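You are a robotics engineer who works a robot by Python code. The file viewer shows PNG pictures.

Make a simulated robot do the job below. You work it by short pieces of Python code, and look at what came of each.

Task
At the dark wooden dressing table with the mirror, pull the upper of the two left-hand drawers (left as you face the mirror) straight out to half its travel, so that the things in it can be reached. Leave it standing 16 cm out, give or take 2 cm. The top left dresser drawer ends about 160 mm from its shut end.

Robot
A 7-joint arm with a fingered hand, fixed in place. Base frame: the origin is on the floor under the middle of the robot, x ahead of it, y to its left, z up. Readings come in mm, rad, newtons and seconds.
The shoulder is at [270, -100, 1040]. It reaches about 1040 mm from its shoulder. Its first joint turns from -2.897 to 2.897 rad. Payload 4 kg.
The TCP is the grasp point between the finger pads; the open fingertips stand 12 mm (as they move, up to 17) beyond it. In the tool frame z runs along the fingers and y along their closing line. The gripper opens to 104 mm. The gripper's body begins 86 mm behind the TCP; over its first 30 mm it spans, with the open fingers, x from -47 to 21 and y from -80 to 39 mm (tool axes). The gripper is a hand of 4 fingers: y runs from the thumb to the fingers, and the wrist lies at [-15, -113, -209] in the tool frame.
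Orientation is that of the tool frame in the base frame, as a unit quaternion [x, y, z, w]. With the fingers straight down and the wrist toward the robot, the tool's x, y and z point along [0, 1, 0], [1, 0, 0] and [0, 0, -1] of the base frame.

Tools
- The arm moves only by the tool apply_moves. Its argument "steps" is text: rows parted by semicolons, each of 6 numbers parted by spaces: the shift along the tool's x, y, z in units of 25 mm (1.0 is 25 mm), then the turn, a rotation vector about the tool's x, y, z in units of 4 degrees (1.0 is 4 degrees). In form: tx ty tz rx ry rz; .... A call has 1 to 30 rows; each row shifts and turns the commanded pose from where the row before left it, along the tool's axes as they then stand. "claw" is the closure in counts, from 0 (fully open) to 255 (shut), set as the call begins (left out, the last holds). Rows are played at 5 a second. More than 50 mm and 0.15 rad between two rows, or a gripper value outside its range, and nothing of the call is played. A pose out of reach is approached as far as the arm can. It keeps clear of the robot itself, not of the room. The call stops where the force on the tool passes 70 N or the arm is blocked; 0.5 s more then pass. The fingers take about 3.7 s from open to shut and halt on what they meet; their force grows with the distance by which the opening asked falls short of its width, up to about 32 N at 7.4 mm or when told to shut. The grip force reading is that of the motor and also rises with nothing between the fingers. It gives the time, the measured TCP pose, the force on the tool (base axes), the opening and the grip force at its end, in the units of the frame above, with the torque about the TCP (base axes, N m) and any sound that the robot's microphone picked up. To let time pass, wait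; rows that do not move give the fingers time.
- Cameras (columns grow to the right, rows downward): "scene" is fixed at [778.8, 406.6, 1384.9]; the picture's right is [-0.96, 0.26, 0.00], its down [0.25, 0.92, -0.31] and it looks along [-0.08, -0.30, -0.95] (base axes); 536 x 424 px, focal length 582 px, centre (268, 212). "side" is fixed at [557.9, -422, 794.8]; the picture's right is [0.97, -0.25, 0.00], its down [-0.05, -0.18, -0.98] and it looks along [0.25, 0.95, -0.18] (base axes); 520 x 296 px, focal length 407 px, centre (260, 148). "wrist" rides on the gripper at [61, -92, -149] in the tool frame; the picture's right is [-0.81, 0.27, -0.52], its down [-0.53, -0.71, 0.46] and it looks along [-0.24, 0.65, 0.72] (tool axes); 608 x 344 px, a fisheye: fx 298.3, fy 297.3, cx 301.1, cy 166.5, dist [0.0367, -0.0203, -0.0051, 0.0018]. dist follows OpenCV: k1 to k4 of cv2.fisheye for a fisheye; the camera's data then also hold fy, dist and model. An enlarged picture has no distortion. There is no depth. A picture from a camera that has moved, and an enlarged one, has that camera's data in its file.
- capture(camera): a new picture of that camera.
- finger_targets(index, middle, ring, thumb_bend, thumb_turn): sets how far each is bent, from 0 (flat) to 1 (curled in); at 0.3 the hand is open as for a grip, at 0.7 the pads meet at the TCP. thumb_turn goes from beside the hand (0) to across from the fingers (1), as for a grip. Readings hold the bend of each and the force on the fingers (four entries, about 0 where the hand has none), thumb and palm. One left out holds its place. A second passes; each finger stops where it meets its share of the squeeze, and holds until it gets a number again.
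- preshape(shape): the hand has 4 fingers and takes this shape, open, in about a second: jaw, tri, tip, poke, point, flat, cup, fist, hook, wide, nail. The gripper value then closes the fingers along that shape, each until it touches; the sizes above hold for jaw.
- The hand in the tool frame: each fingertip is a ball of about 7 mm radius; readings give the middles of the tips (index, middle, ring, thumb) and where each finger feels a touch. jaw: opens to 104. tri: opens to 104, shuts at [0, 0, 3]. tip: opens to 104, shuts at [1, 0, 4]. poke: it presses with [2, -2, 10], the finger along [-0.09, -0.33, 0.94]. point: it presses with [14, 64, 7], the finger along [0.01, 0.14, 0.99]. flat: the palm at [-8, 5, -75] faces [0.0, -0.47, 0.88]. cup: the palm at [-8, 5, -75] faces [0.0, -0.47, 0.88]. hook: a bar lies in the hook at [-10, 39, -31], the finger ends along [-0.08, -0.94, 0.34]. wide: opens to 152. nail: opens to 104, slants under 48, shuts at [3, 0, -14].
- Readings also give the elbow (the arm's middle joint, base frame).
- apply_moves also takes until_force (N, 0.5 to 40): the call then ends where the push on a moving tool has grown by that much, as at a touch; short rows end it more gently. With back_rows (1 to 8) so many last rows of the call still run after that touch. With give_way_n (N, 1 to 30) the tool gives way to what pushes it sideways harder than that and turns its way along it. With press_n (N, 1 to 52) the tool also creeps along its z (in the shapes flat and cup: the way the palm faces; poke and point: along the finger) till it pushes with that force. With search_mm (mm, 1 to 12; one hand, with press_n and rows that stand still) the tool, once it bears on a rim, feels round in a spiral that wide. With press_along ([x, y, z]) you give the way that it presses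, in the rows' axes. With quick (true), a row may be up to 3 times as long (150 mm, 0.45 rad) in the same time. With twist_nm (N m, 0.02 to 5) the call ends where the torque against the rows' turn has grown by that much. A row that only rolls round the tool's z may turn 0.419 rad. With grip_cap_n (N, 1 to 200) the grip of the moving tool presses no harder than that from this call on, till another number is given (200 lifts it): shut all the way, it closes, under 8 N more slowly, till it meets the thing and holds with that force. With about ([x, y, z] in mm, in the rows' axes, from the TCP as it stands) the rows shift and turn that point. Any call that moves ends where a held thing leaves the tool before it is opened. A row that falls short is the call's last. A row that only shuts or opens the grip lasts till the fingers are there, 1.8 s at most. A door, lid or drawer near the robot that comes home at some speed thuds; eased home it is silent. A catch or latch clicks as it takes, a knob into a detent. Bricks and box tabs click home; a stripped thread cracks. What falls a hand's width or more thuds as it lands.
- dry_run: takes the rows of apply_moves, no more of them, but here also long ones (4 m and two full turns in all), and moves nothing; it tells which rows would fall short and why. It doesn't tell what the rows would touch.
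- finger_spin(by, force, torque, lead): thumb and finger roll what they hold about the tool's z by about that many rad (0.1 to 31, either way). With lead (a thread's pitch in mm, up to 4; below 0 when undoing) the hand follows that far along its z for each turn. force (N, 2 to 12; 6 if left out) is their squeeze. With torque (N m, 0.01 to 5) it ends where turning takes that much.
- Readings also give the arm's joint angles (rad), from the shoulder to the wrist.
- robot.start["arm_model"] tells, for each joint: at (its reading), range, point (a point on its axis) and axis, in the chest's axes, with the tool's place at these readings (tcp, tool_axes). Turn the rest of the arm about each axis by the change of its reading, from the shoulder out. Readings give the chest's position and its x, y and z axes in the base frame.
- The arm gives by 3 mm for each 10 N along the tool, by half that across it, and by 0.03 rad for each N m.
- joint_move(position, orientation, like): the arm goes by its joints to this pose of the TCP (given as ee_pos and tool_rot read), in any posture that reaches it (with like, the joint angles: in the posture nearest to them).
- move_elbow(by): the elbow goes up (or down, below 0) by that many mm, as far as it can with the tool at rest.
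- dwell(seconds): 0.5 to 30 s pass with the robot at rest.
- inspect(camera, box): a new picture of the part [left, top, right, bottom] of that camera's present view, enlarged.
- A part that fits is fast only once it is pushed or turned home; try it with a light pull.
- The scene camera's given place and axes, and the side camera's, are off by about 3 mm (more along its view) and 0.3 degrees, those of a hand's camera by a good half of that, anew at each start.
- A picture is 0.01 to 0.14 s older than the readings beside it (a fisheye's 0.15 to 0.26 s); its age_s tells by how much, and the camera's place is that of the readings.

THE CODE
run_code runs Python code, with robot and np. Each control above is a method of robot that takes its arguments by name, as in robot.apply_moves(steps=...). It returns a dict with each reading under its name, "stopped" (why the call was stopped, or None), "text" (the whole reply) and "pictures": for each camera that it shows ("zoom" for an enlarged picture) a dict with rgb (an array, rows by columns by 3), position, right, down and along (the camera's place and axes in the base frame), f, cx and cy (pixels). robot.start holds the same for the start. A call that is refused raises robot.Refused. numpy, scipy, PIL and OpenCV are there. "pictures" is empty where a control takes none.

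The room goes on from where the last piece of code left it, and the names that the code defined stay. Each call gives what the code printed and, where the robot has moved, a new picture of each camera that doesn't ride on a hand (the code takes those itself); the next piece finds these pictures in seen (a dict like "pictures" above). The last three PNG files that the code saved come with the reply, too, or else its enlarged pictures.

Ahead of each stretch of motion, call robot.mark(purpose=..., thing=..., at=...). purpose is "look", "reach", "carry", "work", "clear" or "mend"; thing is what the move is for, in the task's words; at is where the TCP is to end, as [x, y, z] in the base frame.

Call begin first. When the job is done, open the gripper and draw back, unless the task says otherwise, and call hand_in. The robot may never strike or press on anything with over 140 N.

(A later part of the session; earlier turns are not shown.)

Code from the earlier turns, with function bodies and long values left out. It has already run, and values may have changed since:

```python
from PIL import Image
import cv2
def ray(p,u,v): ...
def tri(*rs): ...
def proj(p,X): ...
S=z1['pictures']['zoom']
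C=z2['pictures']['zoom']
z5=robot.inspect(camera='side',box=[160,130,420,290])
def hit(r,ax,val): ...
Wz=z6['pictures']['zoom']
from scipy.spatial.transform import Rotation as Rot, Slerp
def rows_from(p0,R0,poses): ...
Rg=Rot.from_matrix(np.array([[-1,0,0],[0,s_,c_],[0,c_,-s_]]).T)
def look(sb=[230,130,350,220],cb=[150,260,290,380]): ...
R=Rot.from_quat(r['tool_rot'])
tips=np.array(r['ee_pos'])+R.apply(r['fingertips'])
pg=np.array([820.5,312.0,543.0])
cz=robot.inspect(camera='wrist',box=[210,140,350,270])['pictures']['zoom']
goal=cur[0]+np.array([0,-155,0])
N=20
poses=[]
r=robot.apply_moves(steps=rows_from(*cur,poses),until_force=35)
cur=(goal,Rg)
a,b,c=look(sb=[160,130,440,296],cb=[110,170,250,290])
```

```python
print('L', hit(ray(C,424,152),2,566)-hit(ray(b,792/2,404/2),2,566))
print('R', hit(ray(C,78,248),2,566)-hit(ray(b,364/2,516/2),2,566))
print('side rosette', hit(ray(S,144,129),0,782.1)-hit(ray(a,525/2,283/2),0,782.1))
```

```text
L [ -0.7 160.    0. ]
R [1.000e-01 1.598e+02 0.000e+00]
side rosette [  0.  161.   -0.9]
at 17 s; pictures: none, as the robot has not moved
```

```python
end=np.array(r['ee_pos'])-Rg.apply([0,0,105])
robot.mark(purpose='clear',thing='top left dresser drawer',at=end.round(1).tolist())
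r=robot.apply_moves(steps='; '.join(f'0 0 {-d/25:.4f} 0 0 0' for d in (0.3,0.5,0.9,1.4,1.9)),claw=200)
print(r['text'])
if r['stopped'] is None and r['gripper_width']>17 and np.linalg.norm(r['force'])<4:
    N=12;u=np.arange(N+1)/N;d=np.diff(100*u*u*(3-2*u))
    r=robot.apply_moves(steps='; '.join(f'0 0 {-x/25:.4f} 0 0 0' for x in d),claw=0)
    print(r['text'])
a,b,c=look(sb=[160,130,440,296],cb=[110,170,250,290])
```

```text
t: 19.9
ee_pos: [820.0, 151.6, 548.2]
tool_rot: [0.0, 0.907, 0.422, -0.001]
force: [-0.4, -1.1, -0.4]
torque: [0.05, -0.02, 0.0]
gripper_width: 25.5
gripper_force: 0.1
shape: jaw
bend: [0.62, 0.61, 0.62, 0.6, 1.0]
finger forces: [0.0, 0.0, 0.0, 0.0, 0.1, 0.0]
fingertips: [[6.1, 18.4, 2.3], [-10.9, 19.4, 3.9], [-28.5, 17.5, 0.1], [-0.2, -20.2, 1.4]]
joint angles: [-0.143, 1.709, -0.171, 1.143, -1.375, -1.63, 0.311]
elbow: [682.0, -46.6, 940.1]
joints allow a turn about the tool's z of: [5.411, -3.665]
chest position: [272.7, 0.0, 1037.9]
chest axes: [[1.0, 0.0, -0.002], [0.0, 1.0, 0.0006], [0.002, -0.0006, 1.0]]
t: 22.7
ee_pos: [819.8, 75.1, 611.8]
tool_rot: [0.0, 0.906, 0.422, 0.0]
force: [0.0, 0.4, 0.3]
torque: [0.02, -0.02, 0.0]
gripper_width: 95.3
gripper_force: 0.1
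shape: jaw
bend: [0.31, 0.3, 0.3, 0.34, 0.97]
finger forces: [0.1, 0.0, 0.0, 0.1, 0.0, 0.0]
fingertips: [[5.9, 58.7, 1.4], [-10.5, 58.4, 4.5], [-28.4, 59.2, -0.1], [-0.6, -59.8, 1.0]]
joint angles: [-0.065, 1.559, -0.239, 1.326, -1.461, -1.733, 0.272]
elbow: [693.7, -83.6, 1010.6]
joints allow a turn about the tool's z of: [5.411, -3.316]
chest position: [272.7, -0.2, 1037.9]
chest axes: [[1.0, 0.0, -0.002], [0.0, 1.0, 0.0008], [0.002, -0.0008, 1.0]]
at 25 s; pictures: scene, side, z1.png, z2.png, z3.png
```

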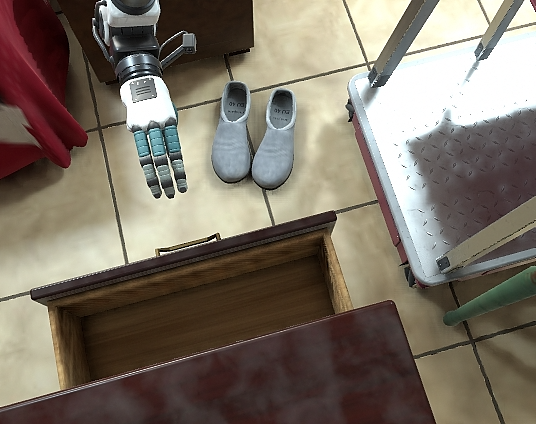

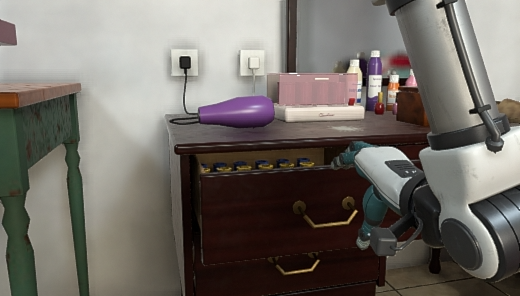

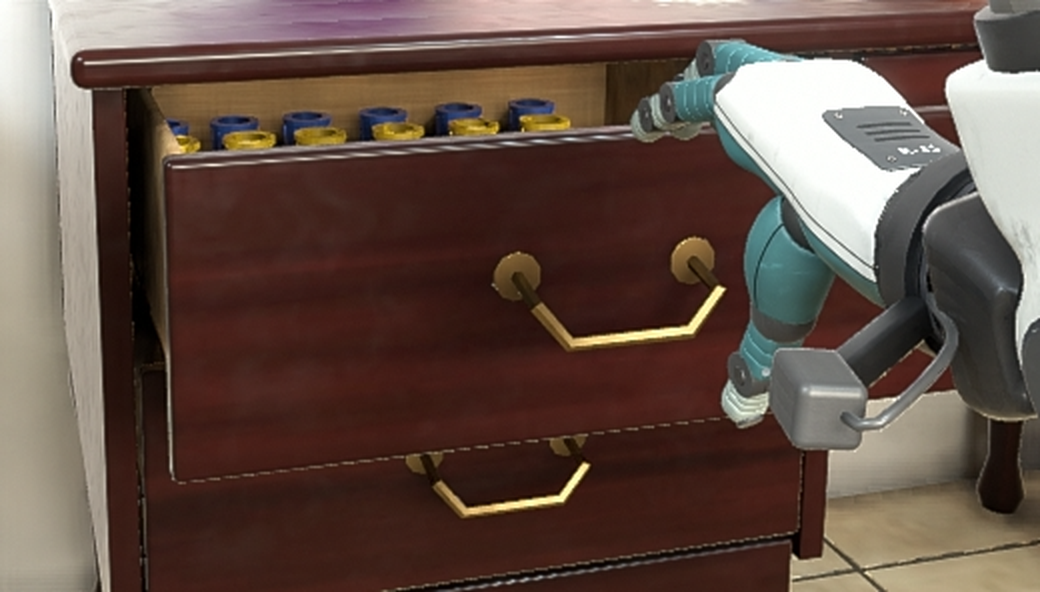

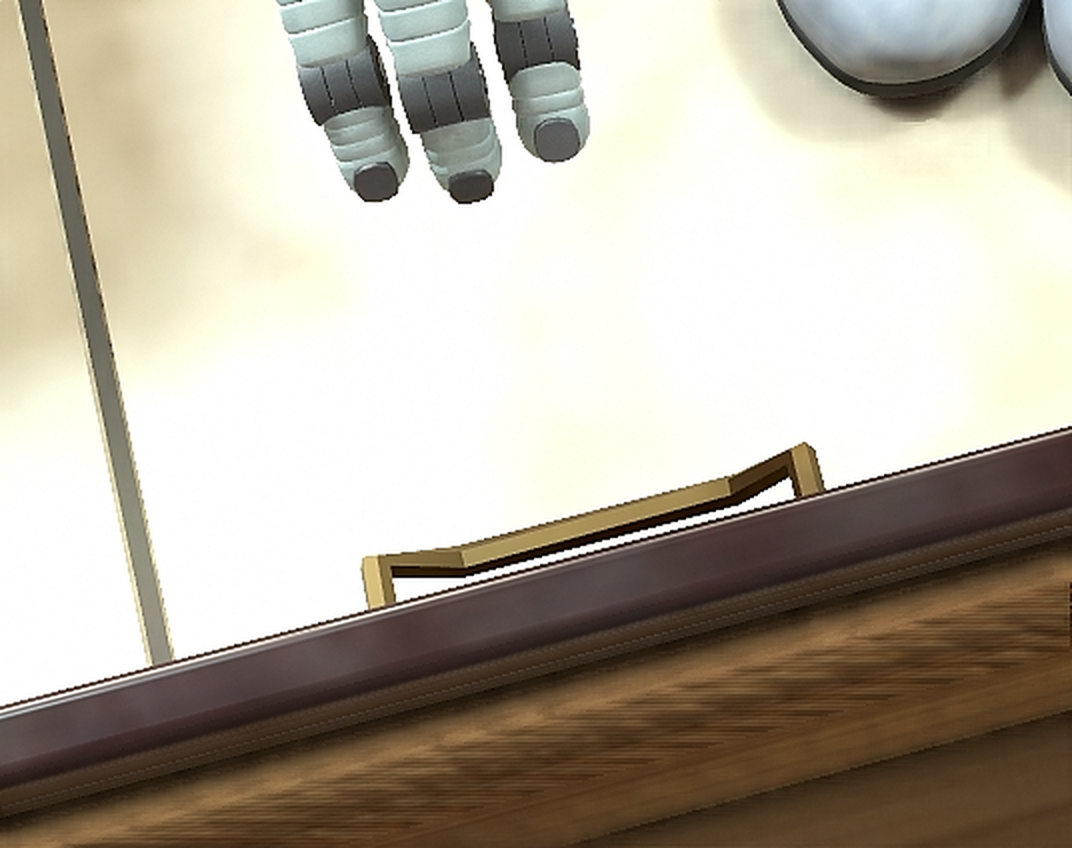

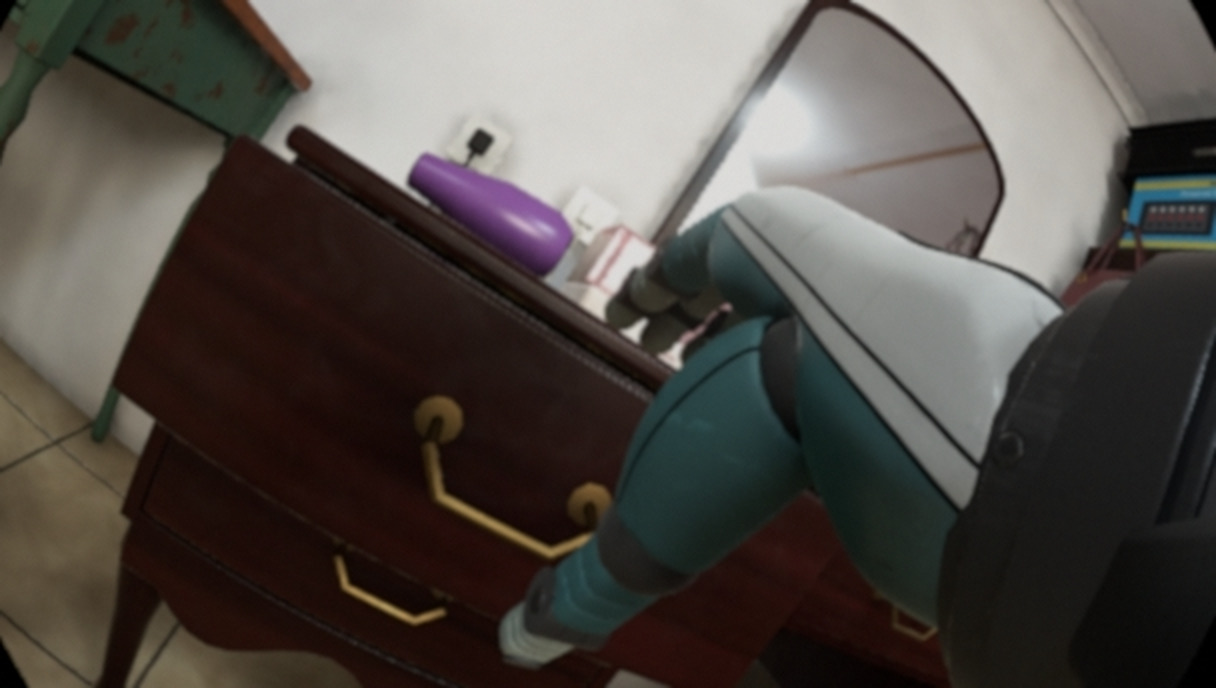

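```python
print('L', hit(ray(C,424,152),2,566)-hit(ray(b,803/2,450/2),2,566))
print('R', hit(ray(C,78,248),2,566)-hit(ray(b,374/2,562/2),2,566))
print('side rosette', hit(ray(S,144,129),0,782.1)-hit(ray(a,516/2,276/2),0,782.1))
print('lower (shut) handle corner',tri(ray(z5['pictures']['zoom'],471/2,502/2),ray(Wz,474/2,1112/2)))
r=robot.dwell(seconds=3)
print(r['gripper_width'],r['force'])
b2=robot.inspect(camera='scene',box=[110,170,250,290])['pictures']['zoom']
g=lambda p:cv2.cvtColor(p['rgb'],cv2.COLOR_RGB2GRAY)[180:].astype(np.float32)
print('shift px',cv2.phaseCorrelate(g(b),g(b2)))
```

```text
L [ -0.9 149.7   0. ]
R [1.000e-01 1.497e+02 0.000e+00]
side rosette [  0.  149.   -0.3]
lower (shut) handle corner (array([782.6, 310. , 409.1]), [0.3, 0.3])
95.3 [-0.2, -0.2, -0.7]
shift px ((0.0010217671292593877, -0.006493084923008041), 0.993418776208383)
at 30 s; pictures: scene, side, 035_zoom.png
```

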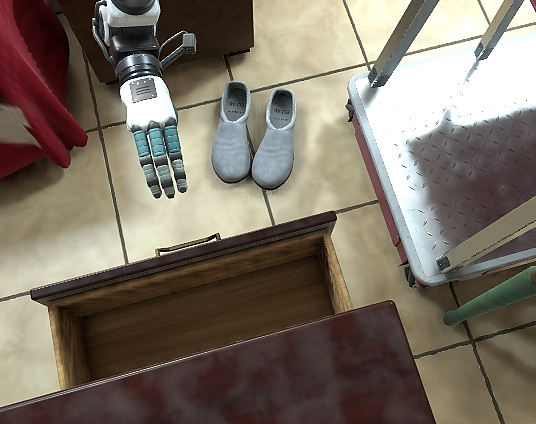

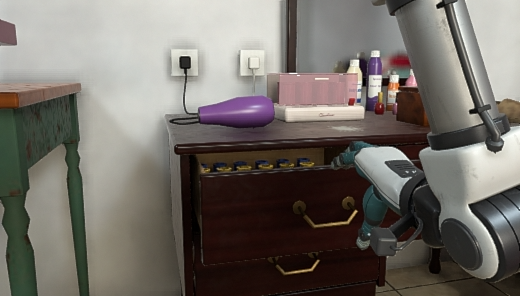

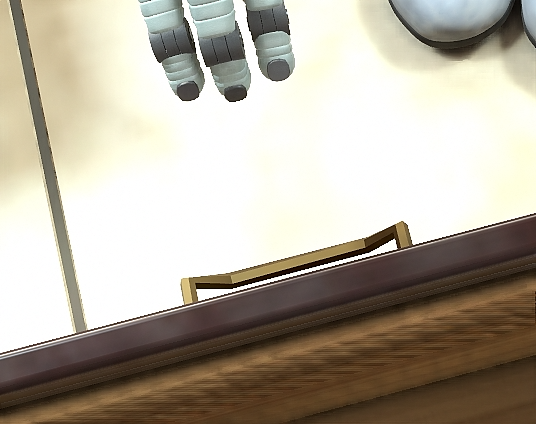

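Request:
hand_in()

```text
Handed in.
```

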